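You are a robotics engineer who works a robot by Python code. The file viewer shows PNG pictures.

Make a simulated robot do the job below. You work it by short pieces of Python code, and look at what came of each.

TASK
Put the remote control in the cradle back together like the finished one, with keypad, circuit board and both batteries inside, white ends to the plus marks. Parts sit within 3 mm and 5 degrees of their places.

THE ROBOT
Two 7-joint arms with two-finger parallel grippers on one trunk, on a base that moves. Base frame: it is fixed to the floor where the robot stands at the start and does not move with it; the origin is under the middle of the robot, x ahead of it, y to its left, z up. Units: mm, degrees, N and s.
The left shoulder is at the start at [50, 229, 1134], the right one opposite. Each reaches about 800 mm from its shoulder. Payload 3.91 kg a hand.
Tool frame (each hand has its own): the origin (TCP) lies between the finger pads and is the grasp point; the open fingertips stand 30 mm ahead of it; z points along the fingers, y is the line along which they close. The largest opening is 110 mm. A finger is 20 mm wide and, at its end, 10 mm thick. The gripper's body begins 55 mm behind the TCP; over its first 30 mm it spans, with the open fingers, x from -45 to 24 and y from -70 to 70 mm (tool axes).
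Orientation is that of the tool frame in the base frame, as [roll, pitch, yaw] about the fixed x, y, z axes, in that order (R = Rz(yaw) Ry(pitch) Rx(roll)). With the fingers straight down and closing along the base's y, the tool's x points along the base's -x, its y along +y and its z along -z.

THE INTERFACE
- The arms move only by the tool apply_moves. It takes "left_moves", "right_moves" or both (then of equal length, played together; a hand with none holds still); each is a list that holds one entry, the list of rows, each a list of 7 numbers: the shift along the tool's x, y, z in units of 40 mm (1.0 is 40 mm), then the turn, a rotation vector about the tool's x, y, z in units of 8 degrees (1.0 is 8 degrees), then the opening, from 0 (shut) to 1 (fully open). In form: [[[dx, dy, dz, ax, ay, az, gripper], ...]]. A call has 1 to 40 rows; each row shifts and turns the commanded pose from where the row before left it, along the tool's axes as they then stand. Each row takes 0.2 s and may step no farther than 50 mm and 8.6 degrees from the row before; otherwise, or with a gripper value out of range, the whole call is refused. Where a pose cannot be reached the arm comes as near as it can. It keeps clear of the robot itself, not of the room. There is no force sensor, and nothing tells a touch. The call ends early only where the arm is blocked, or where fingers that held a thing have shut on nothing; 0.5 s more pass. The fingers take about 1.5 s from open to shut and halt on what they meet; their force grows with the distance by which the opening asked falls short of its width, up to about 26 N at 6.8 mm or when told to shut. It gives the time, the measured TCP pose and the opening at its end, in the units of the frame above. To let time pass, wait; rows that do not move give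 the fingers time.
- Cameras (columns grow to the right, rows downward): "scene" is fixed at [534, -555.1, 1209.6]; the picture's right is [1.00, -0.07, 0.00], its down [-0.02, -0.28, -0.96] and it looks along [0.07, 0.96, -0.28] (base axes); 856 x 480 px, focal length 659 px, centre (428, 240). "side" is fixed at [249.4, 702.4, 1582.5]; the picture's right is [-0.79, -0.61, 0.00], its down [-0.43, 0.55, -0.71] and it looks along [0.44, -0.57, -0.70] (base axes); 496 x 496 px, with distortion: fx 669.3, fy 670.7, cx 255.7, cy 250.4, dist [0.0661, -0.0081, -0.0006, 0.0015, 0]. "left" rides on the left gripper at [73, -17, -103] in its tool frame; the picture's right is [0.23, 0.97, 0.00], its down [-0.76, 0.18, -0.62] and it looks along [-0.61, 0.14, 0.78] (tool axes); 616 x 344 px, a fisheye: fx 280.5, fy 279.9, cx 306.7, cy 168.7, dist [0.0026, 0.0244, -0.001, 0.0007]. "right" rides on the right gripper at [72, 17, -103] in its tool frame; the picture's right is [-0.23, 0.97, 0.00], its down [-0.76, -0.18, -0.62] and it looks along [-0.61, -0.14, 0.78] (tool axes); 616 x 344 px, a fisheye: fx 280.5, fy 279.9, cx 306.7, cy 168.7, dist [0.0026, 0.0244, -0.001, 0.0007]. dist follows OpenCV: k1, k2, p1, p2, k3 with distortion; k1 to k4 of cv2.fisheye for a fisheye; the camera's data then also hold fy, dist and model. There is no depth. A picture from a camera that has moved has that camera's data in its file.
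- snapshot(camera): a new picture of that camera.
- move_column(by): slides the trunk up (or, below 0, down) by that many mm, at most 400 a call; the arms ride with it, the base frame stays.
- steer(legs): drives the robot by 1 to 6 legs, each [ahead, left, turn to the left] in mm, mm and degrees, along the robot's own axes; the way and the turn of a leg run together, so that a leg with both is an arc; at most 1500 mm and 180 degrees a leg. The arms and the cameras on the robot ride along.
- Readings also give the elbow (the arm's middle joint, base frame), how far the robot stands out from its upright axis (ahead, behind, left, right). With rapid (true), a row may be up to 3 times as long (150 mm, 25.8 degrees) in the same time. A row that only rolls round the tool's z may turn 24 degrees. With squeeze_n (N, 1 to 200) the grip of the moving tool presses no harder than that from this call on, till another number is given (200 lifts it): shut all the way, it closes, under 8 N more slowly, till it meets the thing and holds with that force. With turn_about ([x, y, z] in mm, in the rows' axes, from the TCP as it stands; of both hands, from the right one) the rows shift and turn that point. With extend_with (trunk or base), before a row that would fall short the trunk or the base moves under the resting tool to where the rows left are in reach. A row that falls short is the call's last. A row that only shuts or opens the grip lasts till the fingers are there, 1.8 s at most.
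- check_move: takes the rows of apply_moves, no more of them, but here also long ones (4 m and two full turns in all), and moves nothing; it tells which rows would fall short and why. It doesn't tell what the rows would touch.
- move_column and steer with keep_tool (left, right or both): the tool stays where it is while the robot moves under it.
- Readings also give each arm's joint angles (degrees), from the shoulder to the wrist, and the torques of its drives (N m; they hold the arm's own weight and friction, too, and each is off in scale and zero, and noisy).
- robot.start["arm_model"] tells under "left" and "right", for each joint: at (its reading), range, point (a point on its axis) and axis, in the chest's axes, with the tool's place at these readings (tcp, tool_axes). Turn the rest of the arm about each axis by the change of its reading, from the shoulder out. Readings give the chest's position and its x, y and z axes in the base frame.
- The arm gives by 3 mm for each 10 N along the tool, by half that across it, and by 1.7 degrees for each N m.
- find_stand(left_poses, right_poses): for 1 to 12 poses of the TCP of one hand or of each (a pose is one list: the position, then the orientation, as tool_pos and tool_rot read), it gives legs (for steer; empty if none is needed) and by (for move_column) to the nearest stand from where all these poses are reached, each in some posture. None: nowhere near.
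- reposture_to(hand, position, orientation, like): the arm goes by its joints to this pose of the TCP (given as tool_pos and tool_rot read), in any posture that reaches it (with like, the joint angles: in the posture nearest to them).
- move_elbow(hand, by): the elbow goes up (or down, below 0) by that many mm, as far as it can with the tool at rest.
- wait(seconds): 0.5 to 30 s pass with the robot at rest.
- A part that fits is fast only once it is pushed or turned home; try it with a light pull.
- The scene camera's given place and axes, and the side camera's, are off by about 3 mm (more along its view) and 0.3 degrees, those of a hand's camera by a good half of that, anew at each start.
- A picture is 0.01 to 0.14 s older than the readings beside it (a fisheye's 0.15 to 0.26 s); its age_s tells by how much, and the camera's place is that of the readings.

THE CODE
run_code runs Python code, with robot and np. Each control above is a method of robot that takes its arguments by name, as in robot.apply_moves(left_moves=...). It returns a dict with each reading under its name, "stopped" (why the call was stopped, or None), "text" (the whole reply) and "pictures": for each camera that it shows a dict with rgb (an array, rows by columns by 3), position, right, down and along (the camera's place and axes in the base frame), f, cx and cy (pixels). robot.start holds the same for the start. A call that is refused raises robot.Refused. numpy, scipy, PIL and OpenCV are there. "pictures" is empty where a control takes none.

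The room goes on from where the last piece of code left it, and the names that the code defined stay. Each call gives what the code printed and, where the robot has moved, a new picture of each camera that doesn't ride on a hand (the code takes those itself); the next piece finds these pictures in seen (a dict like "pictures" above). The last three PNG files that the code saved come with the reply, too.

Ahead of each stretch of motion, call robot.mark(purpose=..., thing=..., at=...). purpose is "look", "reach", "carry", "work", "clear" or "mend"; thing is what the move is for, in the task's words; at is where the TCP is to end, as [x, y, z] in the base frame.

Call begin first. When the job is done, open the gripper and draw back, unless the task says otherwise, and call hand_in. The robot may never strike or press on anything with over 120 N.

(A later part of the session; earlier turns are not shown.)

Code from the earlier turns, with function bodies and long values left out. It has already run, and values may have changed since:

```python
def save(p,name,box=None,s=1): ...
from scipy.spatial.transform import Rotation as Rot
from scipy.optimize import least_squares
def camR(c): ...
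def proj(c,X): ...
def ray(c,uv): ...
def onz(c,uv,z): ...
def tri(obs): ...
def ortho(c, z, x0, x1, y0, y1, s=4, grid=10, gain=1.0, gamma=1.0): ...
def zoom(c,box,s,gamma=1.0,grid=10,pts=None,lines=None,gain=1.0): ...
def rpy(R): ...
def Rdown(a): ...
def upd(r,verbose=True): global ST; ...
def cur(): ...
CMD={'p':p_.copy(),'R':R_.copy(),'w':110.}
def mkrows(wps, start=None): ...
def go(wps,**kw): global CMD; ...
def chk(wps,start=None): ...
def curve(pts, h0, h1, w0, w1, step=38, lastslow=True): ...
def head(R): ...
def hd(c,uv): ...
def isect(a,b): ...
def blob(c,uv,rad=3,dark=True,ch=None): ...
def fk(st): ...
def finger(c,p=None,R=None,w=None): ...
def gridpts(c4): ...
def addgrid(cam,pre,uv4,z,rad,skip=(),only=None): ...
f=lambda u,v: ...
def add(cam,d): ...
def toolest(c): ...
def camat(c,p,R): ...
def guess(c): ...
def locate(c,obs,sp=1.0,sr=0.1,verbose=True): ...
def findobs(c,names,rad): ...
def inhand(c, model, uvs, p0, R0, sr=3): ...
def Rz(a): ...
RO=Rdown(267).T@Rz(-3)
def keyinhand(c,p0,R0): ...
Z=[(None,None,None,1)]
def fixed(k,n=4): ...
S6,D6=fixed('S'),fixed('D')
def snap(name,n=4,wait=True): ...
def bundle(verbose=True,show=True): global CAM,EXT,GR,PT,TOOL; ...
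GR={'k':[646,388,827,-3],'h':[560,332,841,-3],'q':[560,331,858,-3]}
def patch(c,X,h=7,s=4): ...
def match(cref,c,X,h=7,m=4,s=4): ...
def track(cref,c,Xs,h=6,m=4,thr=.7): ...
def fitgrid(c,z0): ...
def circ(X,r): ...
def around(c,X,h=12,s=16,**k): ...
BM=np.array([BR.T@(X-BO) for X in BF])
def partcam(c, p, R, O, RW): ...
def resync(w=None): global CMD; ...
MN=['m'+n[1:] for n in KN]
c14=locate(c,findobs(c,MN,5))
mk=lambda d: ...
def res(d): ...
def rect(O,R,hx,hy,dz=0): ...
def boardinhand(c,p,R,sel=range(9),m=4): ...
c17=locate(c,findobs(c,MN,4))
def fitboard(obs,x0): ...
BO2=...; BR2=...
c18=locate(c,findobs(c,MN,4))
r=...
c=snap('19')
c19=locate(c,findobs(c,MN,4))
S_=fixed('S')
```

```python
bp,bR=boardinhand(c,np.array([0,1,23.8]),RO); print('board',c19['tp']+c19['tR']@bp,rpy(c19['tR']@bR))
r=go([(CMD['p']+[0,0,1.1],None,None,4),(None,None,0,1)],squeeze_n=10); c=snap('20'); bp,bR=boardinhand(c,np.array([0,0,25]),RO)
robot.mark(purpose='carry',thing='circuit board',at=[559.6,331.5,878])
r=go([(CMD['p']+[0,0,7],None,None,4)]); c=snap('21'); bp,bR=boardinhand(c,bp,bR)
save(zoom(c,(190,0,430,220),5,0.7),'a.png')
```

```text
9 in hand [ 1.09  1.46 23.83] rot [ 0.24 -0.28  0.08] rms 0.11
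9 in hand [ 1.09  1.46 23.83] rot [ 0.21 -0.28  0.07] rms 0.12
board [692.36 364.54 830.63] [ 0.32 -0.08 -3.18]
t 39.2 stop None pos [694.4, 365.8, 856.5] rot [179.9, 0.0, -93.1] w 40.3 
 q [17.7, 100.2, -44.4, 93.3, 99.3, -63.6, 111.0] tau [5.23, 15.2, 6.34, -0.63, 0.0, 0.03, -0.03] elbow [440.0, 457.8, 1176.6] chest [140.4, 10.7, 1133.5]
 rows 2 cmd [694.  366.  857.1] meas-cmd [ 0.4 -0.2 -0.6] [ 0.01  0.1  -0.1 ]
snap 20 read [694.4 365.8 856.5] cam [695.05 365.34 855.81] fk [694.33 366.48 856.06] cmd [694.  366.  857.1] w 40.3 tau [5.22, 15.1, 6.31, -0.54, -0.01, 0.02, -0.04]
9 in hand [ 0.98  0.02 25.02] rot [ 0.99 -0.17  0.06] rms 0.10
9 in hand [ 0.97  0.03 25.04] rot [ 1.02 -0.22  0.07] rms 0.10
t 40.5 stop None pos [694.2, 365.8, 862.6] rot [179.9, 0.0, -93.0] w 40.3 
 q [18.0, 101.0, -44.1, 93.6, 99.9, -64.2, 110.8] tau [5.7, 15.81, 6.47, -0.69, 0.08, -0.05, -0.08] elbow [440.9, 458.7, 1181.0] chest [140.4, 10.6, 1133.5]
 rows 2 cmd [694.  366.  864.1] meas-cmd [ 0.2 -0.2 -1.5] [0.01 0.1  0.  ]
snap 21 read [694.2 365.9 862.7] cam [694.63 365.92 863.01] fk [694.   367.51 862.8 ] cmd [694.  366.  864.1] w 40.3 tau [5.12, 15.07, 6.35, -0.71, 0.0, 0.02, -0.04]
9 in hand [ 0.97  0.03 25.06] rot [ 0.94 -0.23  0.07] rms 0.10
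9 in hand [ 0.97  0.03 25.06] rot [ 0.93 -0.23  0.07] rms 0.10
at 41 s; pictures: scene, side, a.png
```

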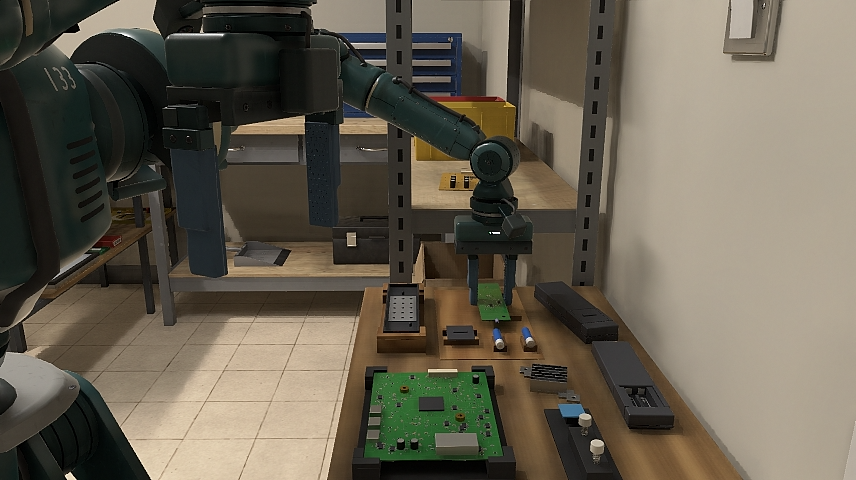

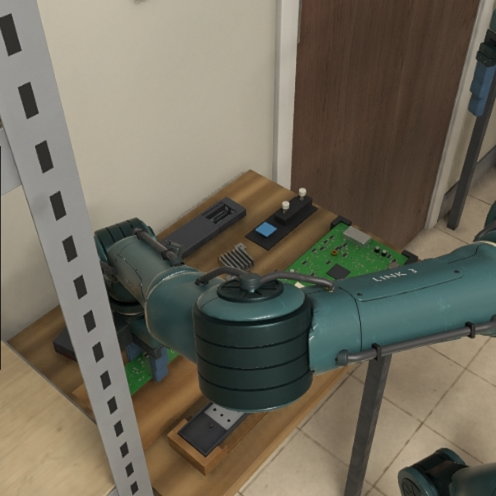

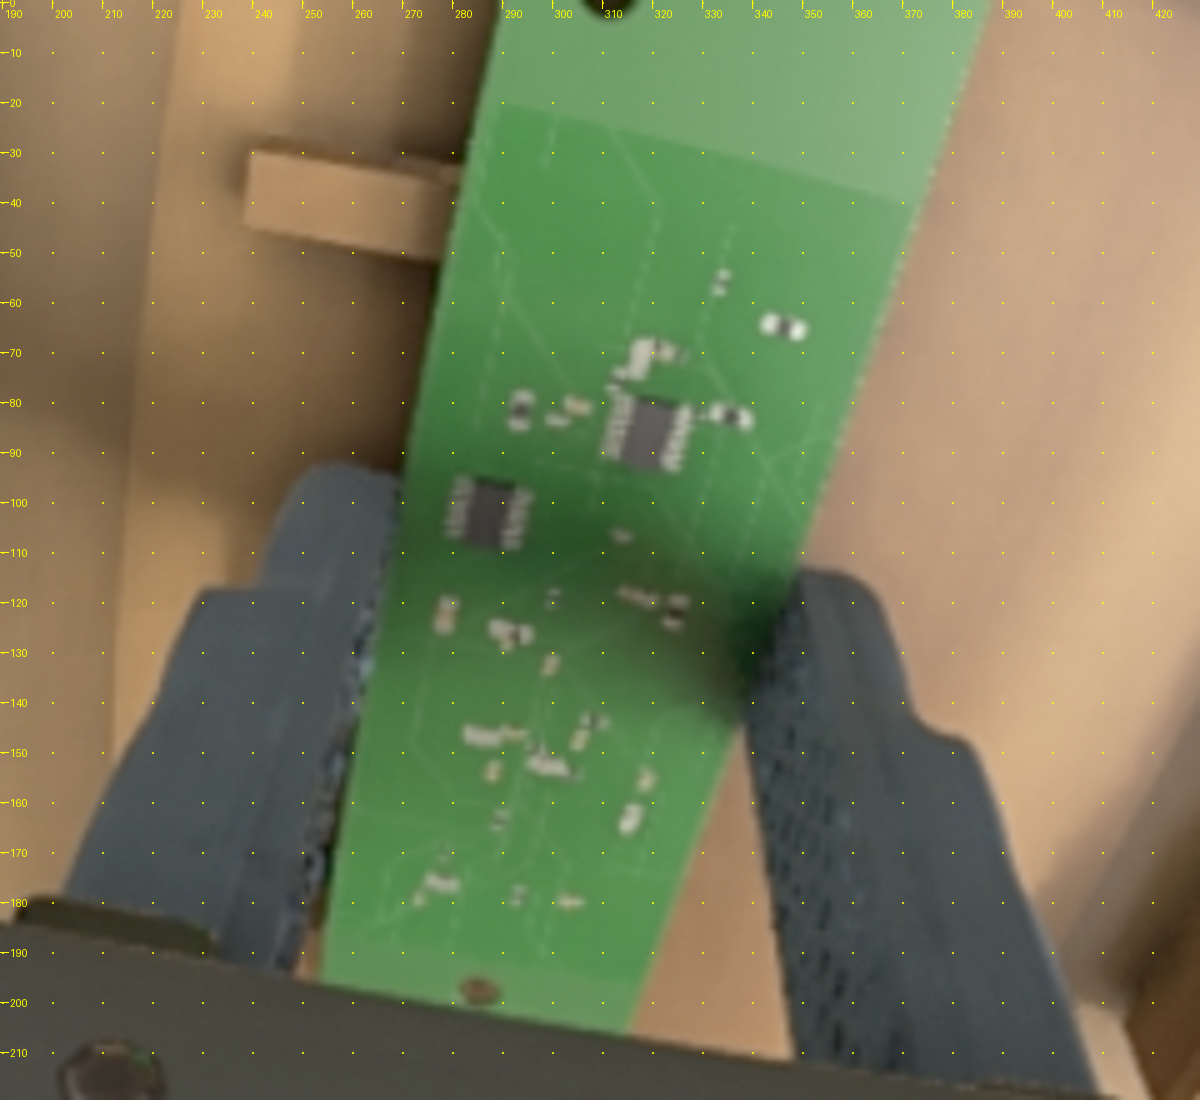

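```python
W=curve([[690,365,895],[590,342,908],[559.6,332.5,884]],267,266.97,0,0,step=17)
r=go(W)
if r['stopped']: resync()
c=snap('22'); bp,bR=boardinhand(c,bp,bR)
RX=[PT[n] for n in ['c++','c-+','fin-+','fin++']]+[onz(CAM['10'],(392,23),838),np.array([613,285,828.5])]
c22=locate(c,track(CAM['10'],c,RX))
print('board',c22['tp']+c22['tR']@bp,rpy(c22['tR']@bR),'holes',GR['h'])
save(c,'a.png',s=2)
S_,D_=fixed('S'),fixed('D')
O=c22['tp']+c22['tR']@bp;R=c22['tR']@bR
ln=[rect(O,R,20.3,73),circ(O+R@[12,-62,0],2.5),circ(O+R@[0,56,0],2.5)]
save(zoom(D_,(165,335,305,475),7,0.7,lines=ln),'b.png')
save(zoom(S_,(370,270,435,345),12,0.7,lines=ln),'c.png')
```

```text
t 43.3 stop None pos [559.4, 331.1, 884.0] rot [179.9, 0.0, -93.0] w 40.3 
 q [22.0, 123.4, -61.2, 126.9, 99.0, -45.4, 124.6] tau [2.54, 12.21, 4.19, -0.25, 0.1, 0.08, -0.09] elbow [378.9, 446.9, 1281.2] chest [140.5, 10.7, 1133.5]
 rows 9 cmd [559.6 332.5 884. ] meas-cmd [-0.2 -1.4  0. ] [0.01 0.1  0.03]
snap 22 read [559.9 331.1 884. ] cam [560.17 331.21 882.04] fk [559.23 332.22 882.6 ] cmd [559.6 332.5 884. ] w 40.3 tau [1.85, 11.19, 4.43, -0.63, -0.01, 0.02, -0.05]
9 in hand [ 0.98  0.03 25.02] rot [ 1.   -0.14  0.06] rms 0.11
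9 in hand [ 0.99  0.03 25.02] rot [ 1.01 -0.14  0.05] rms 0.10
tool [559.84 330.99 880.39] rpy [-179.81    0.17  -93.  ] -cmd [ 0.24 -1.51 -3.61] d [ 0.07 -0.53 -2.49  0.18 -0.29  0.05] rms 0.63
board [559.84 330.07 855.37] [ 0.31 -1.2  -3.06] holes [559.56 331.01 841.52  -3.09]
at 44 s; pictures: scene, side, a.png, b.png, c.png
```

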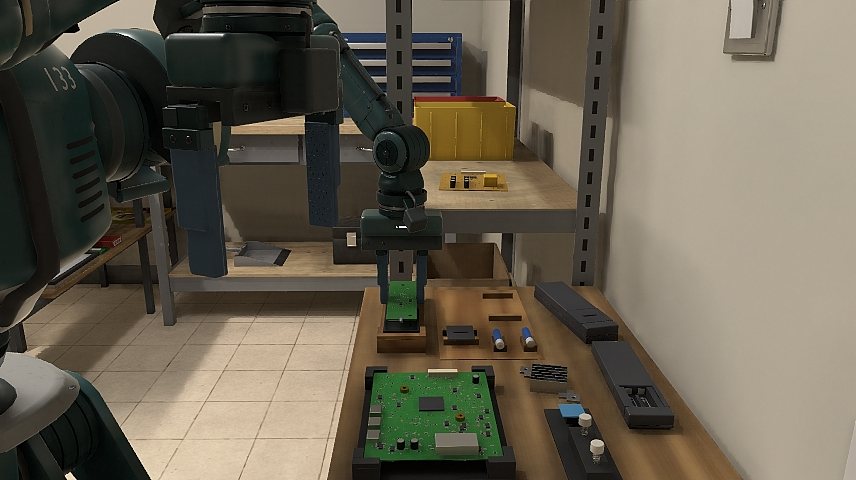

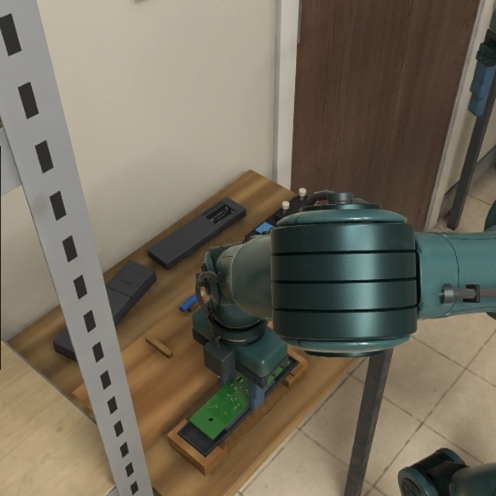

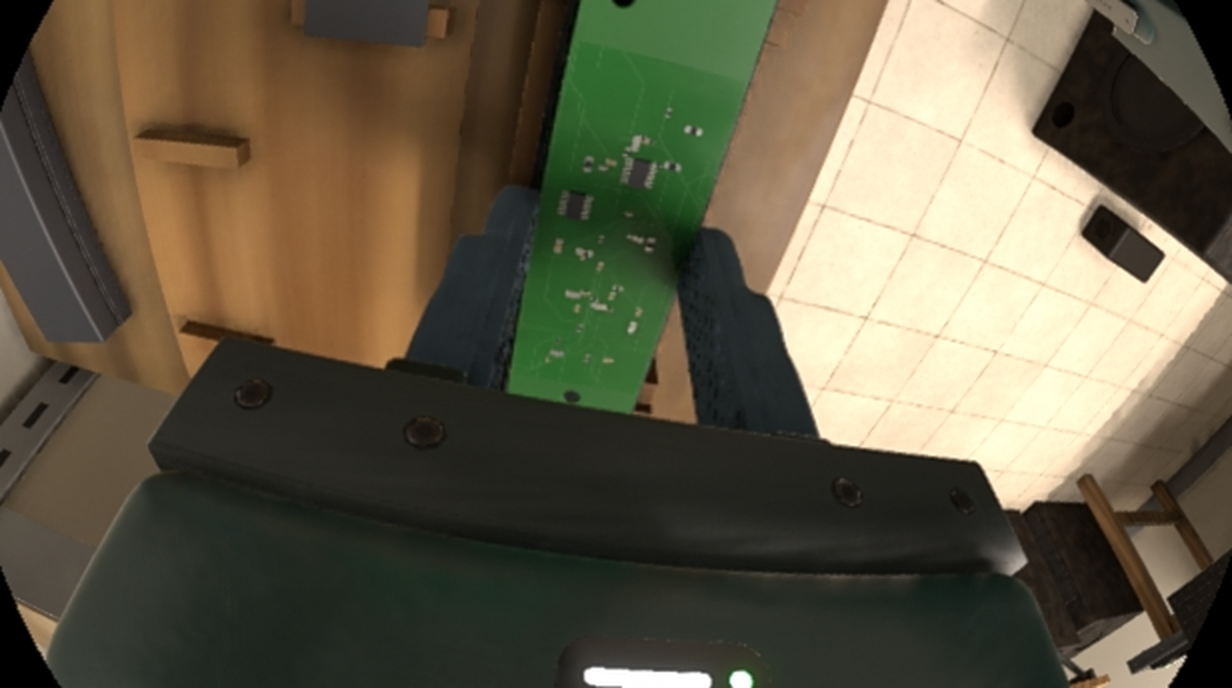

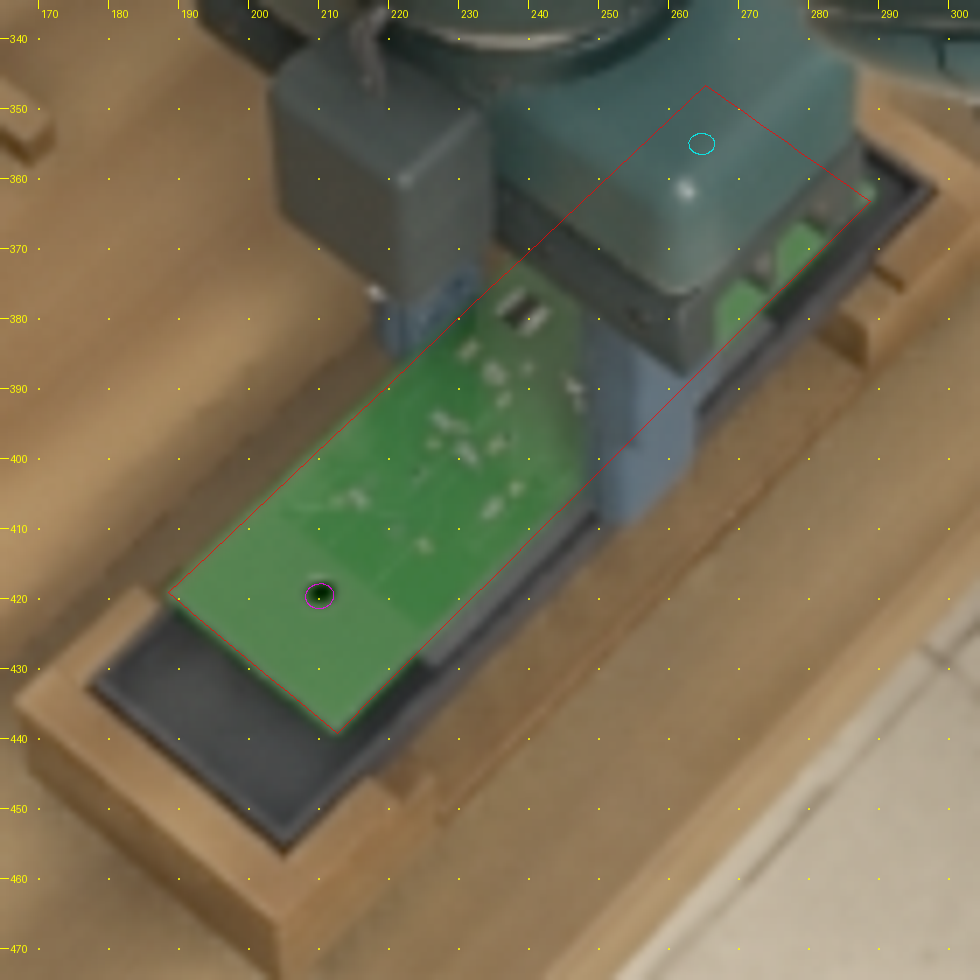

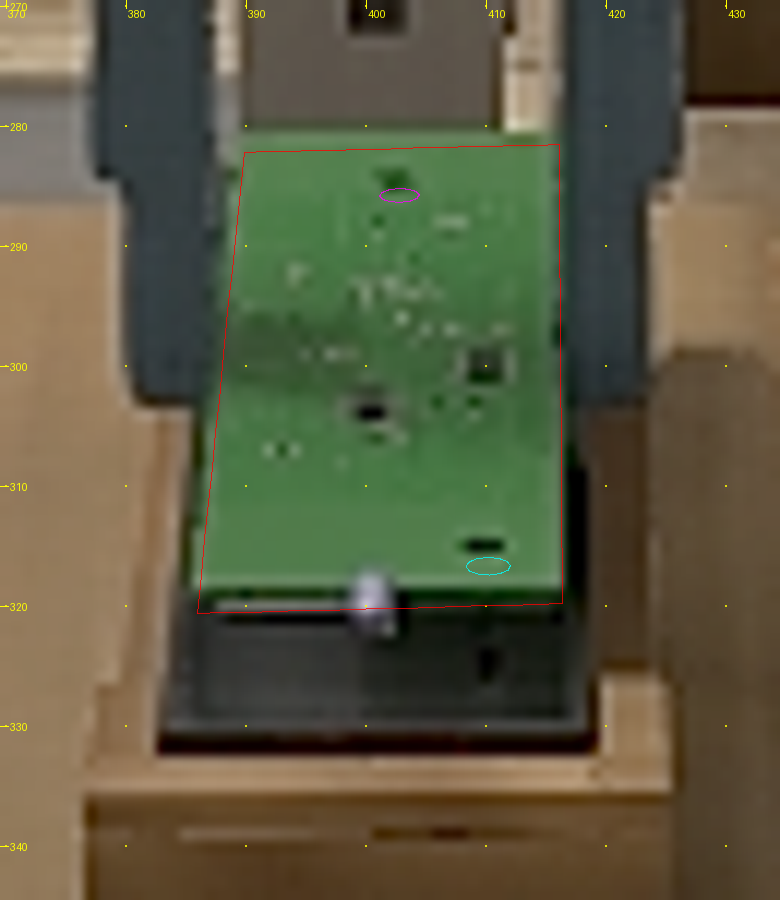

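```python
g=guess(c)
for X in RX:
    print(X,match(CAM['10'],g,X,6,4)[1:],match(CAM['7'],g,X,6,4)[1:])
save(np.hstack([ortho(CAM['7'],831.2,600,745,270,345,s=6,gamma=.8),ortho(g,831.2,600,745,270,345,s=6,gamma=.8),ortho(c14,831.2,600,745,270,345,s=6,gamma=.8)]),'a.png')
save(np.hstack([zoom(S6,(436,318,486,350),14,.7),zoom(S_,(436,318,486,350),14,.7)]),'b.png')
```

```text
[655.61 287.9  831.37] (np.float32(0.9794365), array([0.57, 0.67, 0.  ])) (np.float32(0.9934435), array([0.47, 0.53, 0.  ]))
[618.89 289.67 831.01] (np.float32(0.90286255), array([1.06, 0.55, 0.  ])) (np.float32(0.96487015), array([0.68, 0.54, 0.  ]))
[773.33 412.46 844.76] (np.float32(0.9934173), array([0.83, 1.06, 0.  ])) (np.float32(0.9916958), array([1.02, 0.94, 0.  ]))
[818.39 420.1  845.12] (np.float32(0.97049445), array([0.99, 1.37, 0.  ])) (np.float32(0.97644013), array([1.23, 1.13, 0.  ]))
[526.46 271.59 838.  ] (np.float32(0.86176205), array([-1.77,  1.26,  0.  ])) (np.float32(0.8780854), array([-1.89,  1.04,  0.  ]))
[613.  285.  828.5] (np.float32(0.87844133), array([0.65, 0.59, 0.  ])) (np.float32(0.9460517), array([0.54, 0.76, 0.  ]))
at 44 s; pictures: a.png, b.png
```

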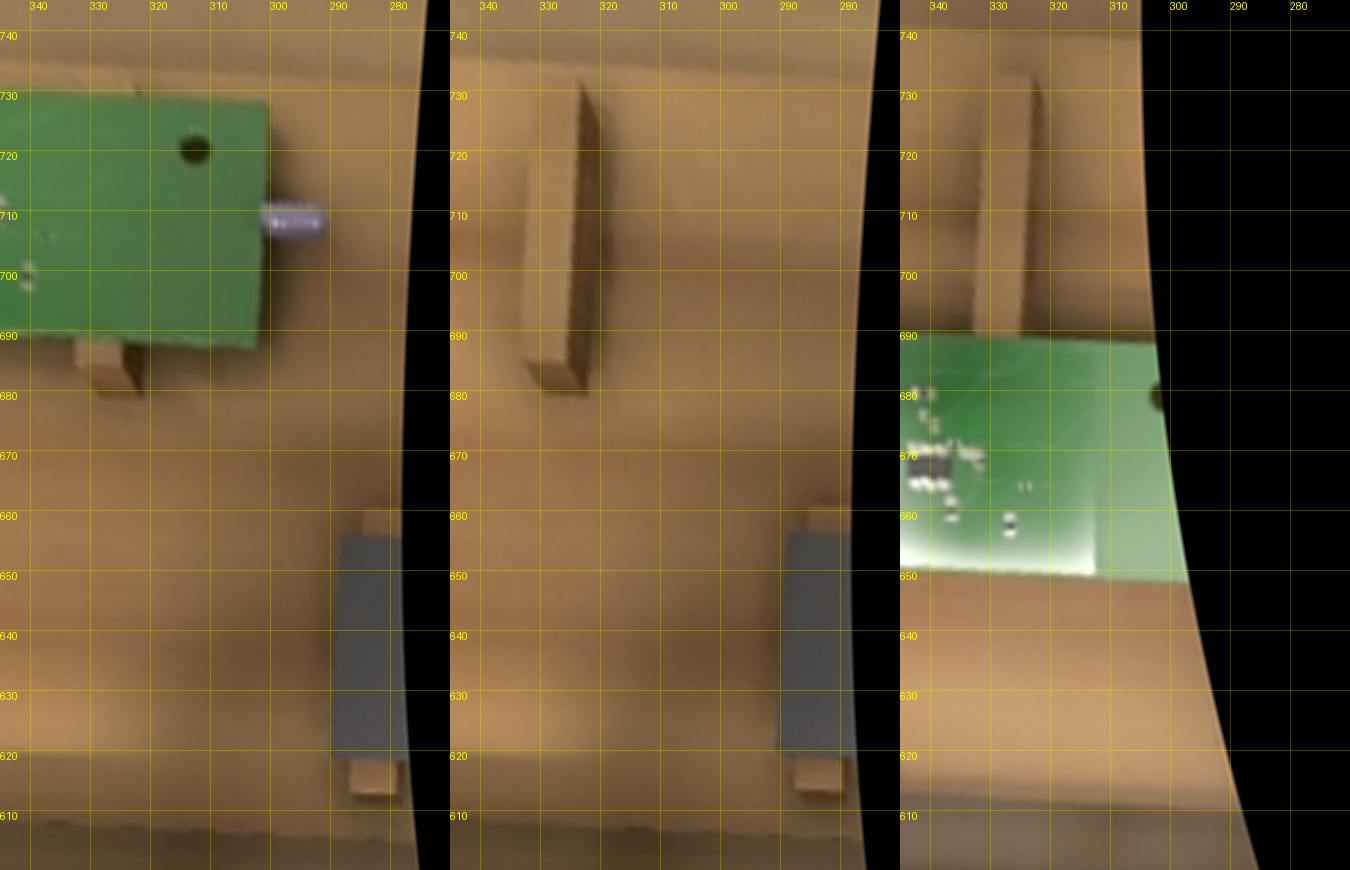

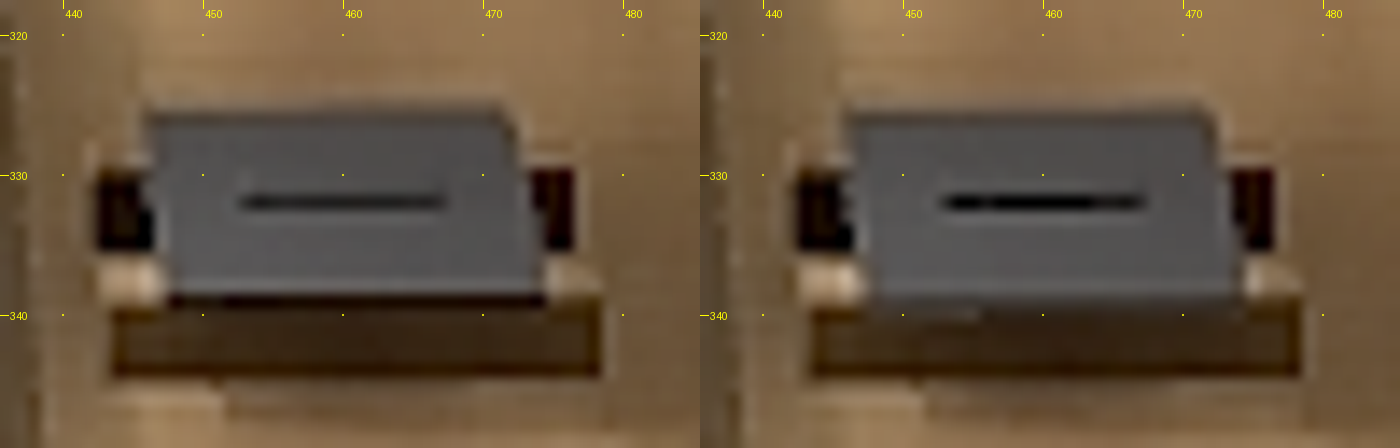

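```python
RX=[PT[n] for n in ['c++','c-+','fin-+','fin++']]+[np.array([613,285,828.5])]
def locate2(c,obs,held=[],sp=0.8,sr=0.08):
    g=guess(c); X=np.array([o[0] for o in obs]);U=np.array([o[1] for o in obs])
    mk_=lambda d:camat(c,g['tp']+d[:3],Rot.from_rotvec(d[3:],degrees=True).as_matrix()@g['tR'])
    def res(d):
        o=mk_(d); return np.concatenate([((proj(o,X)-U)/.25).ravel()]+[(proj(cm,o['tp']+o['tR']@Xt)-uv)/sg for cm,Xt,uv,sg in held]+[d[:3]/sp,d[3:]/sr])
    s=least_squares(res,np.zeros(6),loss='soft_l1',f_scale=2); o=mk_(s.x)
    print('tool',o['tp'],'rpy',rpy(o['tR']),'-cmd',o['tp']-c['cmd']['p'],'\n res',res(s.x)); return o
def boardloc(c):
    S_,D_=fixed('S'),fixed('D'); g=guess(c)
    held=[]
    for cm,m,rad,sg in [(D_,[0,56,-.3],3.5,.2),(S_,[0,56,0],2.5,.4),(S_,[12,-62,0],2.5,.4)]:
        Xt=bp+bR@m; held.append((cm,Xt,blob(cm,proj(cm,g['tp']+g['tR']@Xt),rad),sg))
    o=locate2(c,track(CAM['7'],c,RX),held)
    print('board',o['tp']+o['tR']@bp,rpy(o['tR']@bR),'holes',GR['h']); return o
c22=boardloc(c)
```

```text
tool [559.33 331.02 882.58] rpy [179.9   -0.05 -93.06] -cmd [-0.27 -1.48 -1.42] 
 res [-0.91  0.39  0.91  0.39  0.15  0.15  0.05 -0.28  0.16 -1.27  0.41 -0.28 -0.14  0.   -0.22  0.25 -0.55 -0.61 -0.37 -0.36  0.17 -0.14]
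board [559.2  330.02 857.57] [ 0.09 -0.91 -3.12] holes [559.56 331.01 841.52  -3.09]
at 44 s; pictures: none, as the robot has not moved
```

```python
r=go([(CMD['p']+[.36,1.0,-4.2],None,None,2.5)]); c=snap('23'); bp,bR=boardinhand(c,bp,bR); c23=boardloc(c)
e=(c23['tp']+c23['tR']@bp-GR['h'][:3])[:2]; ea=rpy(c23['tR']@bR)[2]-GR['h'][3]; print(e,ea)
def release_board():
    global c,c24
    robot.mark(purpose='clear',thing='circuit board',at=[559.6,332,878])
    r=go([(None,None,49,1)]); c=snap('24'); c24=locate2(c,track(CAM['10'],c,RX))
    save(zoom(c24,(230,0,410,220),6,0.7),'a.png')
    p,R=boardinhand(c,np.array([1,0,33.5]),RO); print('board',c24['tp']+c24['tR']@p,rpy(c24['tR']@R))
if np.hypot(abs(e[0])+abs(ea),e[1])<0.45: release_board()
```

```text
t 44.4 stop None pos [560.7, 332.4, 877.9] rot [179.9, 0.0, -93.0] w 40.3 
 q [21.6, 122.6, -61.4, 126.2, 98.5, -45.1, 124.7] tau [1.9, 11.63, 4.17, -0.48, -0.09, 0.08, -0.05] elbow [379.5, 446.7, 1277.4] chest [140.5, 10.7, 1133.5]
 rows 2 cmd [559.96 333.5  879.8 ] meas-cmd [ 0.74 -1.1  -1.9 ] [0.01 0.1  0.03]
snap 23 read [560.6 332.3 878. ] cam [562.14 332.61 879.06] fk [560.01 333.44 877.96] cmd [559.96 333.5  879.8 ] w 40.3 tau [2.54, 12.17, 4.4, -0.34, -0.02, 0.02, -0.05]
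9 in hand [ 1.    0.03 24.99] rot [ 1.   -0.1   0.05] rms 0.10
9 in hand [ 1.    0.03 24.99] rot [ 1.   -0.1   0.04] rms 0.10
tool [560.46 332.54 878.12] rpy [179.84  -0.06 -93.06] -cmd [ 0.5  -0.96 -1.68] 
 res [ 0.25 -0.14  0.18  0.87  0.26 -0.03  0.03 -0.1  -0.71 -1.32  0.24 -0.33  0.99 -0.09  0.44  1.16 -0.58 -0.31 -0.27 -0.46  0.34  0.11]
board [560.31 331.52 853.13] [ 0.03 -0.84 -3.1 ] holes [559.56 331.01 841.52  -3.09]
[0.75 0.51] -0.008485565273870233
at 45 s; pictures: scene, side
```

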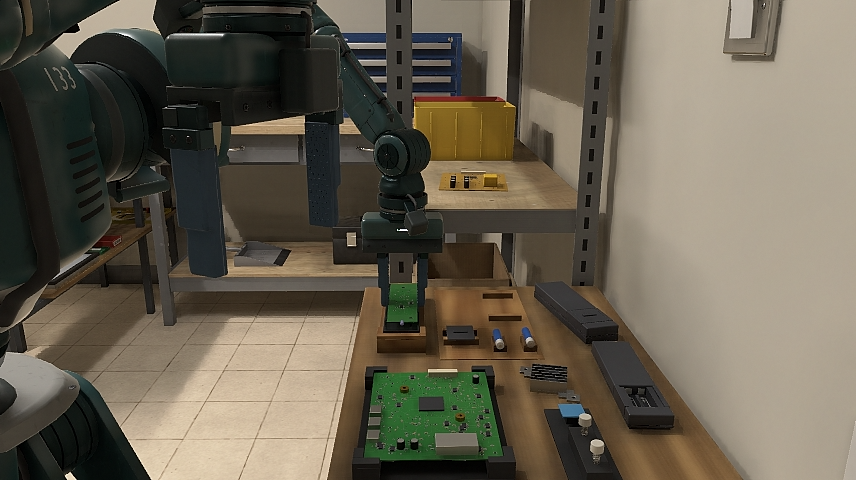

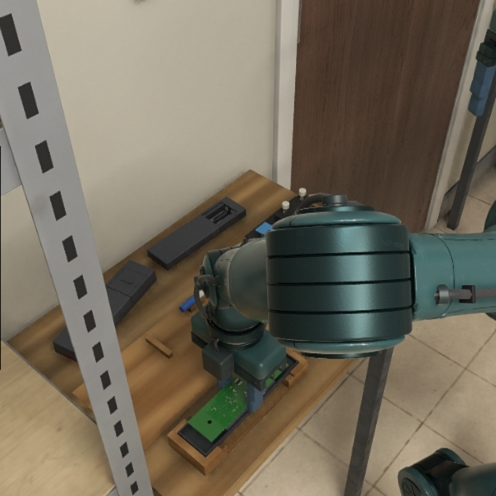

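```python
r=go([(CMD['p']+[-.65,-.45,0.5],None,None,2.5)]); c=snap('23b'); bp,bR=boardinhand(c,bp,bR); c23=boardloc(c)
e=(c23['tp']+c23['tR']@bp-GR['h'][:3])[:2]; ea=rpy(c23['tR']@bR)[2]-GR['h'][3]; print(e,ea)
if np.hypot(abs(e[0])+abs(ea),e[1])<0.55: release_board()
```

```text
t 45.4 stop None pos [560.1, 333.1, 880.6] rot [179.9, 0.0, -93.0] w 40.3 
 q [21.8, 122.9, -61.5, 126.5, 98.5, -45.0, 124.6] tau [2.73, 12.3, 4.19, -0.14, 0.05, 0.07, -0.09] elbow [376.0, 450.7, 1278.0] chest [140.4, 10.6, 1133.5]
 rows 1 cmd [559.31 333.05 880.3 ] meas-cmd [0.79 0.05 0.3 ] [0.01 0.1  0.03]
snap 23b read [560.1 333.1 880.6] cam [560.48 333.01 879.72] fk [559.53 333.29 879.28] cmd [559.31 333.05 880.3 ] w 40.3 tau [2.0, 11.66, 4.45, -0.46, -0.02, 0.02, -0.03]
9 in hand [ 0.99  0.03 25.01] rot [ 1.03 -0.12  0.05] rms 0.11
9 in hand [ 0.99  0.03 25.01] rot [ 1.03 -0.12  0.05] rms 0.11
tool [559.61 332.56 879.03] rpy [179.86  -0.01 -93.05] -cmd [ 0.3  -0.49 -1.27] 
 res [ 0.59  0.14  0.21  0.57 -0.14 -0.27  0.15  0.54 -0.68 -1.29 -0.27 -0.51  0.25  0.23 -1.1   0.23 -0.54 -0.72 -1.05 -0.07 -0.03  0.66]
board [559.46 331.58 854.02] [ 0.11 -0.89 -3.1 ] holes [559.56 331.01 841.52  -3.09]
[-0.09  0.57] -0.005856141209949595
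at 46 s; pictures: scene, side
```

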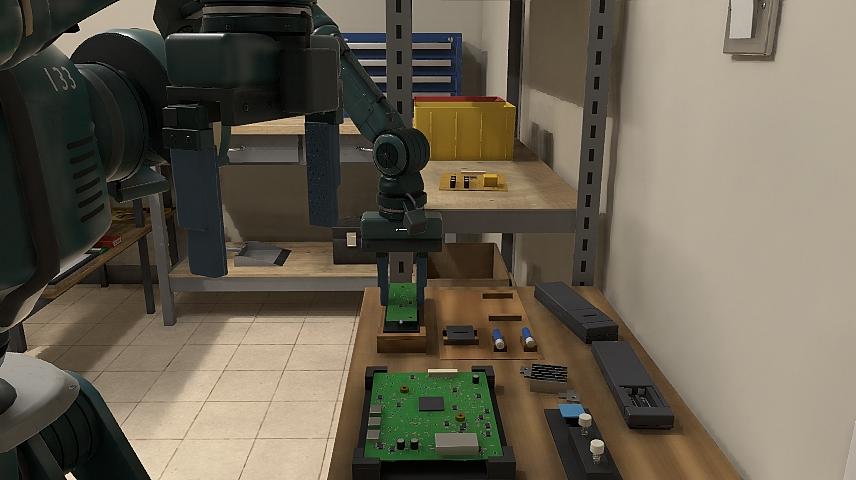

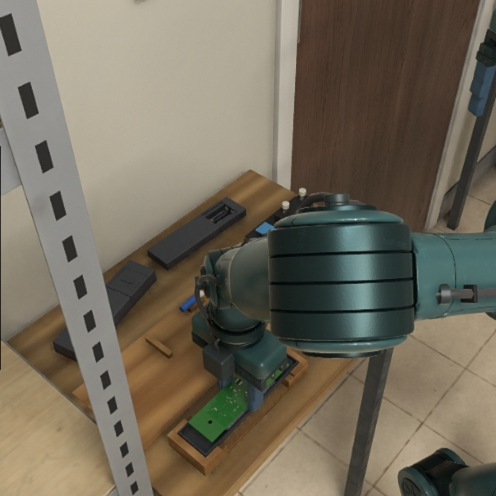

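```python
r=go([(CMD['p']+[0,-.55,-0.6],None,None,2.5)]); c=snap('23c'); bp,bR=boardinhand(c,bp,bR); c23=boardloc(c)
e=(c23['tp']+c23['tR']@bp-GR['h'][:3])[:2]+[0,.1]; ea=rpy(c23['tR']@bR)[2]-GR['h'][3]; print(e,ea)
if np.hypot(abs(e[0])+abs(ea),e[1])<0.6: release_board()
```

```text
t 46.4 stop None pos [559.8, 332.2, 879.1] rot [179.9, 0.0, -93.1] w 40.3 
 q [21.8, 122.8, -61.4, 126.3, 98.6, -45.2, 124.6] tau [1.78, 11.32, 4.68, -0.8, 0.03, -0.04, -0.05] elbow [380.4, 448.3, 1280.1] chest [140.5, 10.7, 1133.5]
 rows 1 cmd [559.31 332.5  879.7 ] meas-cmd [ 0.49 -0.3  -0.6 ] [ 0.01  0.1  -0.07]
snap 23c read [559.7 332.2 879. ] cam [560.8  332.78 879.69] fk [560.05 334.13 879.07] cmd [559.31 332.5  879.7 ] w 40.3 tau [2.25, 11.77, 4.44, -0.5, 0.01, 0.03, -0.04]
9 in hand [ 0.99  0.03 25.  ] rot [ 1.01 -0.11  0.05] rms 0.11
9 in hand [ 0.99  0.03 25.  ] rot [ 1.01 -0.1   0.05] rms 0.11
tool [560.57 332.55 878.93] rpy [179.87  -0.03 -93.06] -cmd [ 1.26  0.05 -0.77] 
 res [ 0.02 -0.86  0.29  1.76  0.11 -0.23  0.36  0.13 -0.82 -0.82 -0.16 -0.05  0.26  0.04  0.17  0.22  0.48 -0.62 -0.41 -0.33  0.36  0.27]
board [560.43 331.54 853.93] [ 0.07 -0.88 -3.1 ] holes [559.56 331.01 841.52  -3.09]
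[0.88 0.64] -0.011843241269972271
at 47 s; pictures: scene, side
```

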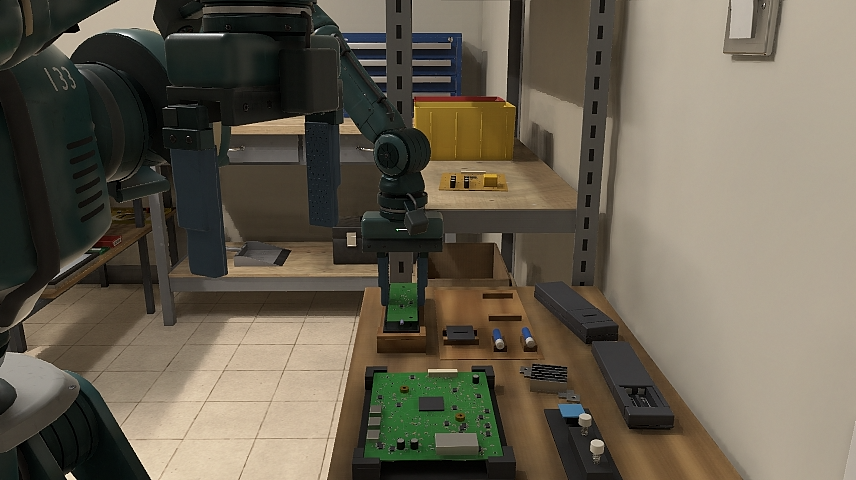

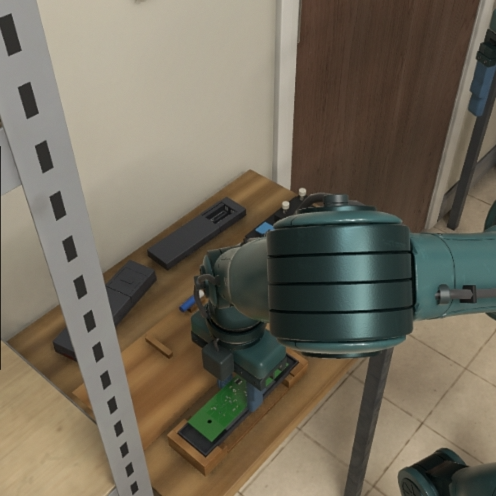

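```python
r=go([(CMD['p']+[-.65,-.6,-0.3],None,None,2.5)]); c=snap('23d'); bp,bR=boardinhand(c,bp,bR); c23=boardloc(c)
e=(c23['tp']+c23['tR']@bp-GR['h'][:3])[:2]+[0,.1]; ea=rpy(c23['tR']@bR)[2]-GR['h'][3]; print(e,ea)
if np.hypot(abs(e[0])+abs(ea),e[1])<0.65: release_board()
```

```text
t 47.4 stop None pos [559.6, 332.2, 878.2] rot [179.9, 0.0, -93.1] w 40.3 
 q [21.6, 122.7, -61.4, 126.6, 98.2, -44.9, 125.0] tau [1.9, 11.35, 4.2, -0.81, -0.09, 0.07, -0.01] elbow [380.4, 448.3, 1280.1] chest [140.4, 10.6, 1133.5]
 rows 1 cmd [558.66 331.9  879.4 ] meas-cmd [ 0.94  0.3  -1.2 ] [ 0.01  0.1  -0.07]
snap 23d read [559.7 332.4 878.1] cam [559.88 332.02 879.15] fk [559.88 332.85 878.21] cmd [558.66 331.9  879.4 ] w 40.3 tau [2.49, 11.51, 4.39, -0.39, -0.01, 0.02, -0.05]
9 in hand [ 0.99  0.03 25.02] rot [ 0.99 -0.12  0.05] rms 0.10
9 in hand [ 0.99  0.03 25.02] rot [ 0.99 -0.12  0.05] rms 0.10
tool [559.36 331.62 878.1 ] rpy [179.85  -0.07 -93.08] -cmd [ 0.7  -0.28 -1.3 ] 
 res [ 0.25  0.07 -0.12  0.42  0.46  0.22  0.22  0.04 -0.83 -2.02  0.49 -0.45  0.98  0.42  3.39  0.25 -0.58 -1.01 -0.48 -0.44  0.21  0.63]
board [559.2  330.61 853.09] [ 0.05 -0.84 -3.12] holes [559.56 331.01 841.52  -3.09]
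[-0.35 -0.3 ] -0.03282019544359693
t 48.5 stop None pos [559.8, 332.0, 878.2] rot [179.9, 0.0, -93.0] w 49.4 
 q [21.6, 122.7, -61.3, 126.6, 98.2, -45.0, 125.1] tau [2.52, 11.61, 4.55, -0.4, 0.0, -0.03, -0.01] elbow [380.4, 448.3, 1280.1] chest [140.4, 10.7, 1133.5]
 rows 1 cmd [558.66 331.9  879.4 ] meas-cmd [ 1.14  0.1  -1.2 ] [0.01 0.1  0.03]
snap 24 read [559.9 331.9 878.2] cam [560.   331.62 879.24] fk [559.59 332.18 878.47] cmd [558.66 331.9  879.4 ] w 49.4 tau [2.35, 11.63, 4.44, -0.48, 0.0, 0.01, -0.04]
tool [559.39 331.12 878.27] rpy [179.85  -0.04 -93.13] -cmd [ 0.73 -0.78 -1.13] 
 res [-0.19 -0.28  0.42  0.98 -0.12 -0.36  0.27  0.29 -0.19 -0.8  -0.56 -0.97 -0.46 -0.16  0.19 -0.06]
9 in hand [ 0.6  -0.05 33.96] rot [ 0.43 -0.07 -0.09] rms 0.09
9 in hand [ 0.61 -0.05 33.93] rot [ 0.43 -0.06 -0.09] rms 0.08
board [559.32 330.49 844.34] [ 0.02 -0.28 -3.04]
at 49 s; pictures: scene, side, a.png
```

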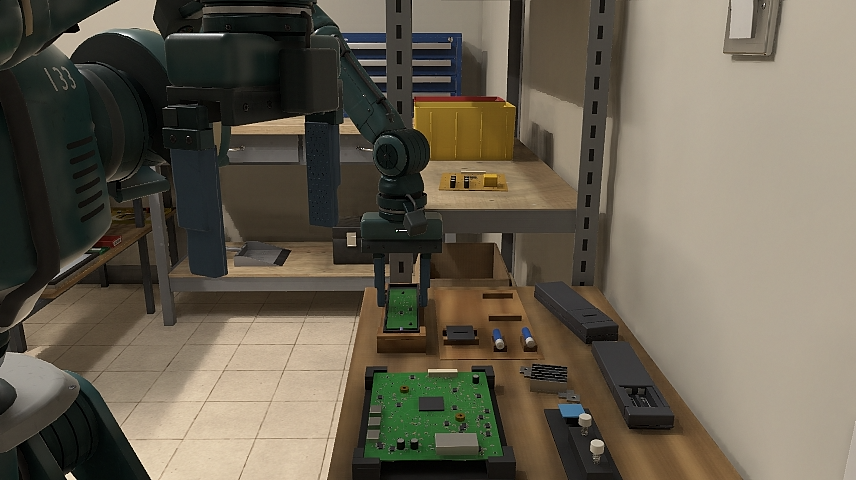

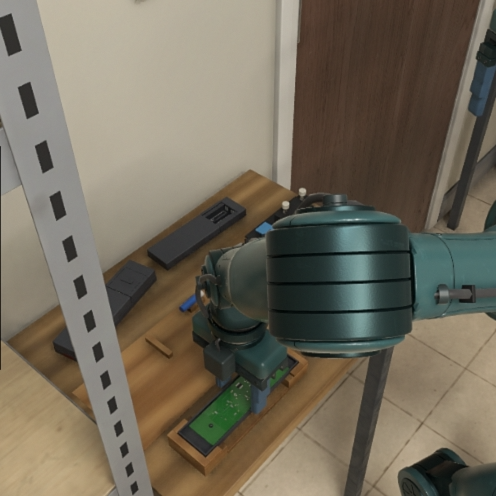

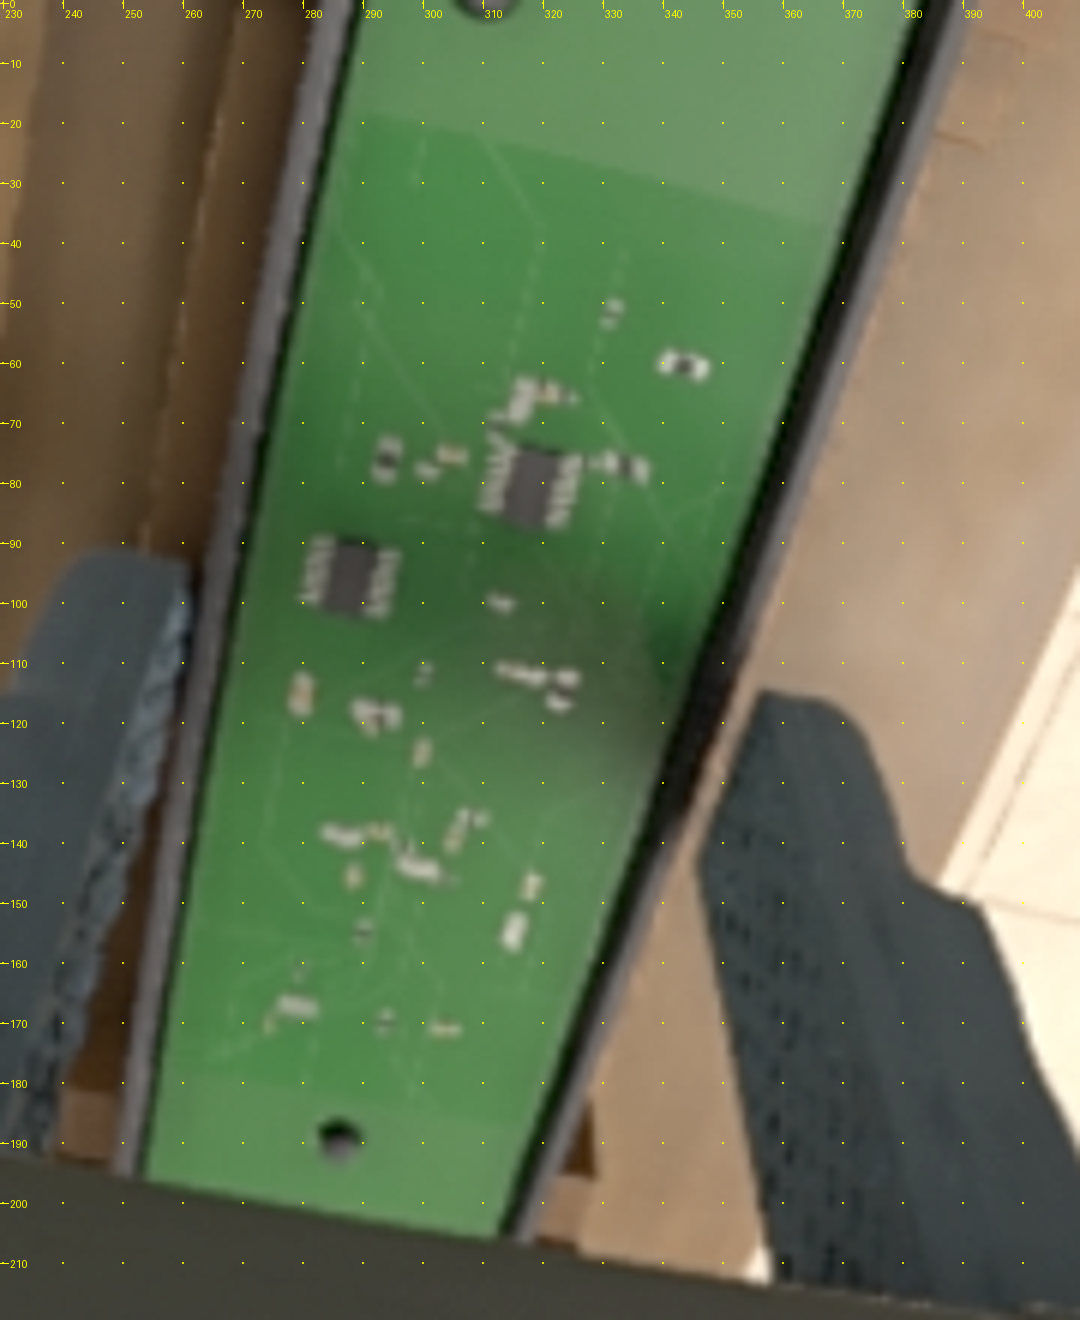

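```python
S_,D_=fixed('S',8),fixed('D',8)
c1=CAM['1']
save(np.hstack([zoom(D_,(240,90,320,210),7,.9),zoom(c1,(170,80,250,200),7,.9)]),'a.png')
save(np.hstack([zoom(S_,(372,315,428,355),12,.55),zoom(D_,(45,330,101,370),12,.55)]),'b.png')
save(zoom(D_,(165,335,305,475),7,0.7),'c.png')
print('door frame / wall edge',isect(hd(D_,(279,120)),hd(c1,f(510,385))), isect(hd(D_,(292,120)),hd(c1,f(485,352))))
print('rear post',isect(hd(S_,(600,210)),hd(c1,f(1350,395))))
```

```text
door frame / wall edge [ 847.66 -143.32] [ 874.74 -225.49]
rear post [891.28 473.79]
at 49 s; pictures: a.png, b.png, c.png
```

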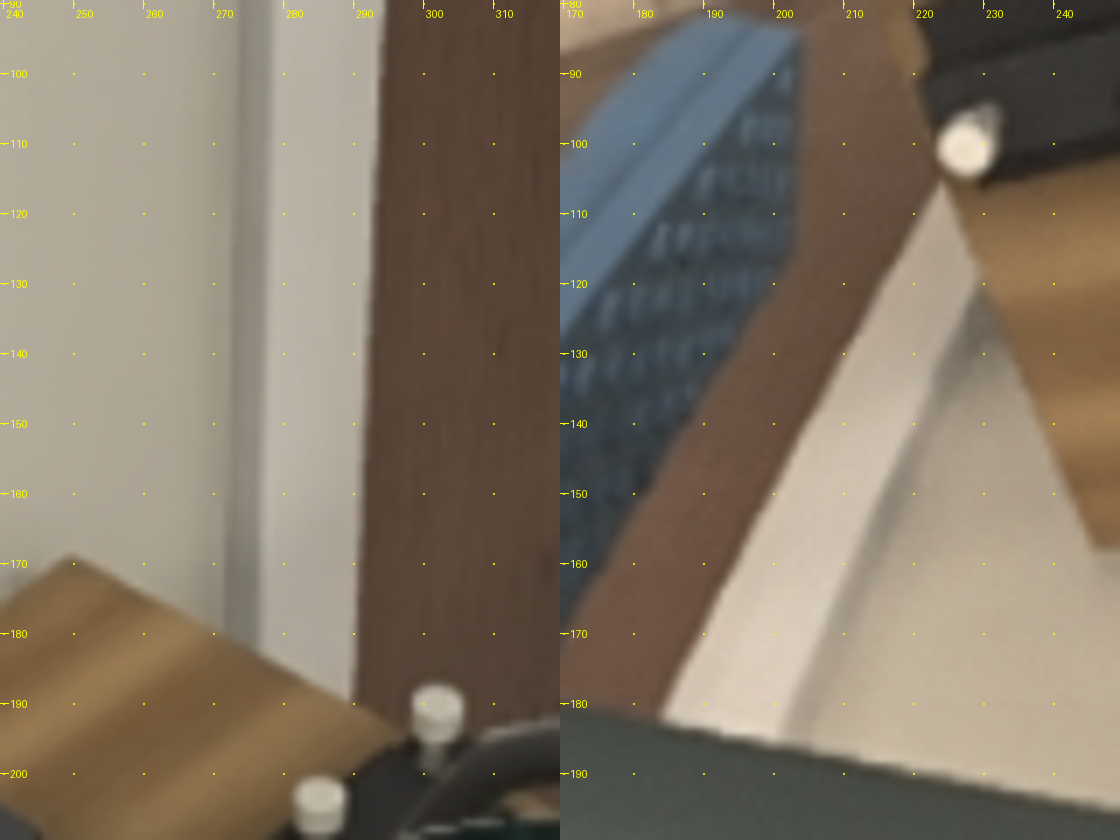

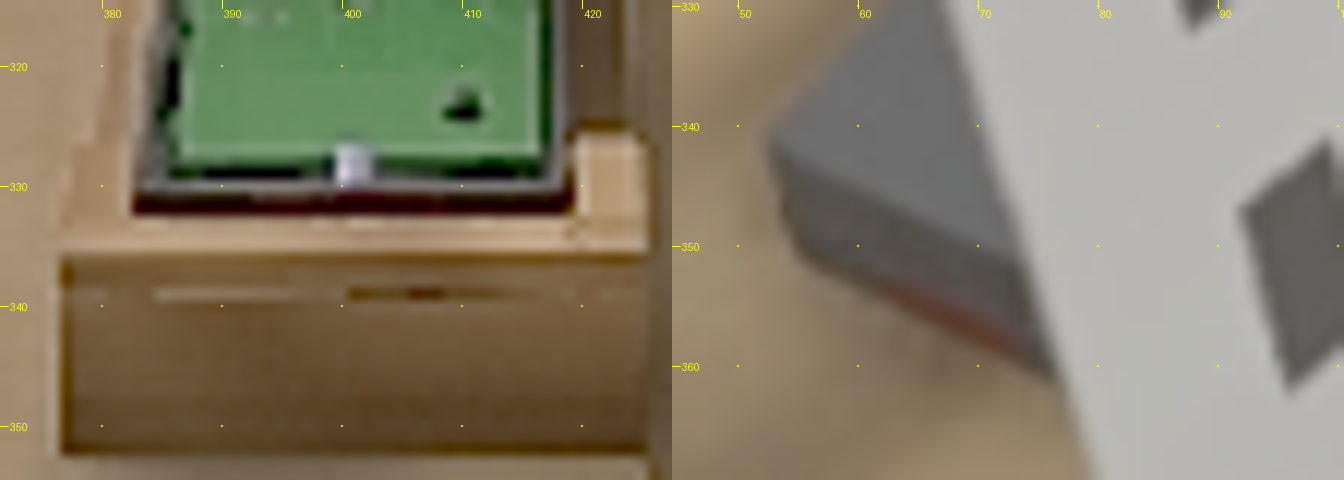

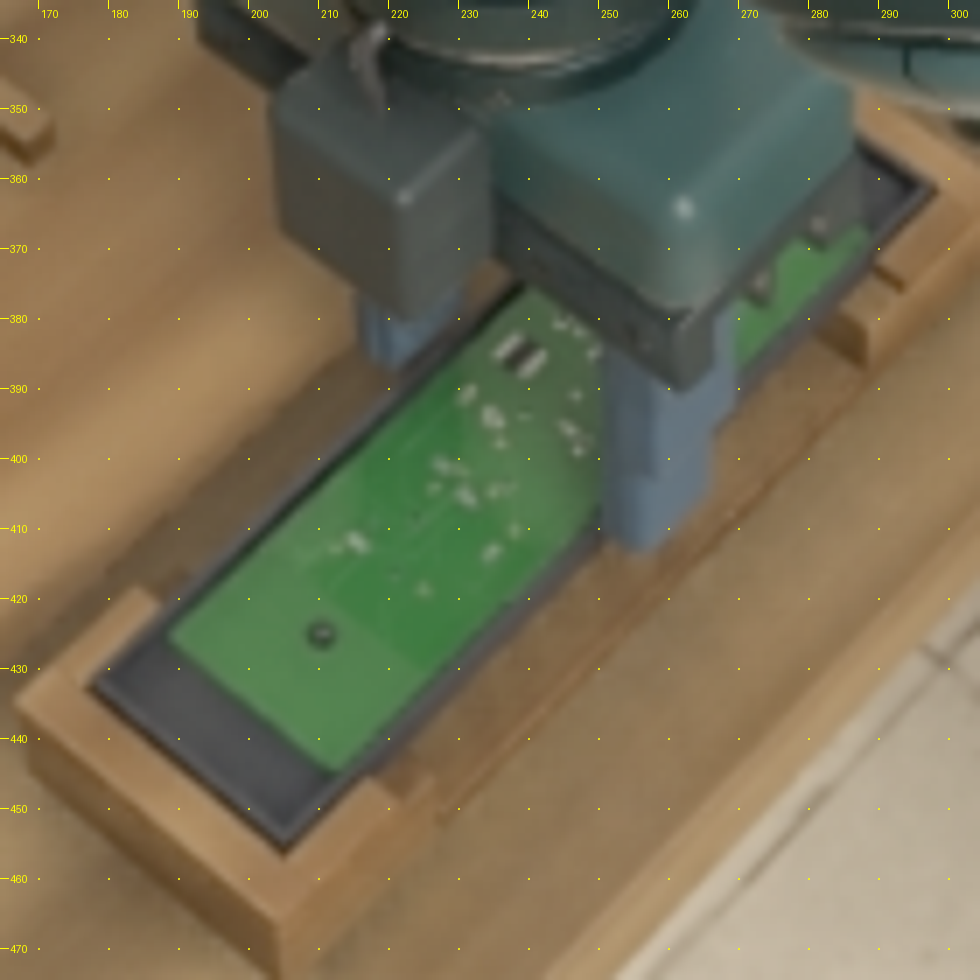

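```python
for nm,a,b in [('wall/frame',(272,150),(205,186)),('frame front',(277.3,150),(200,186)),('frame/door',(291.3,150),(184,182))]:
    X=isect(hd(D_,a),hd(c1,b)); print(nm,X,'at y=121:',X[0]+0.0534*(121-X[1]))
W=curve([[562,330,925],[790,135,950],[817,112,890]],266.97,264.55,49,62,step=36)
chk(W+[([817,121,857],None,None,20)])
```

```text
wall/frame [ 875.03 -161.44] at y=121: 890.1169092765047
frame front [ 862.68 -161.83] at y=121: 877.7870153237043
frame/door [ 864.32 -212.52] at y=121: 882.1301836131973
12 every row is in reach
at 49 s; pictures: scene, side
```

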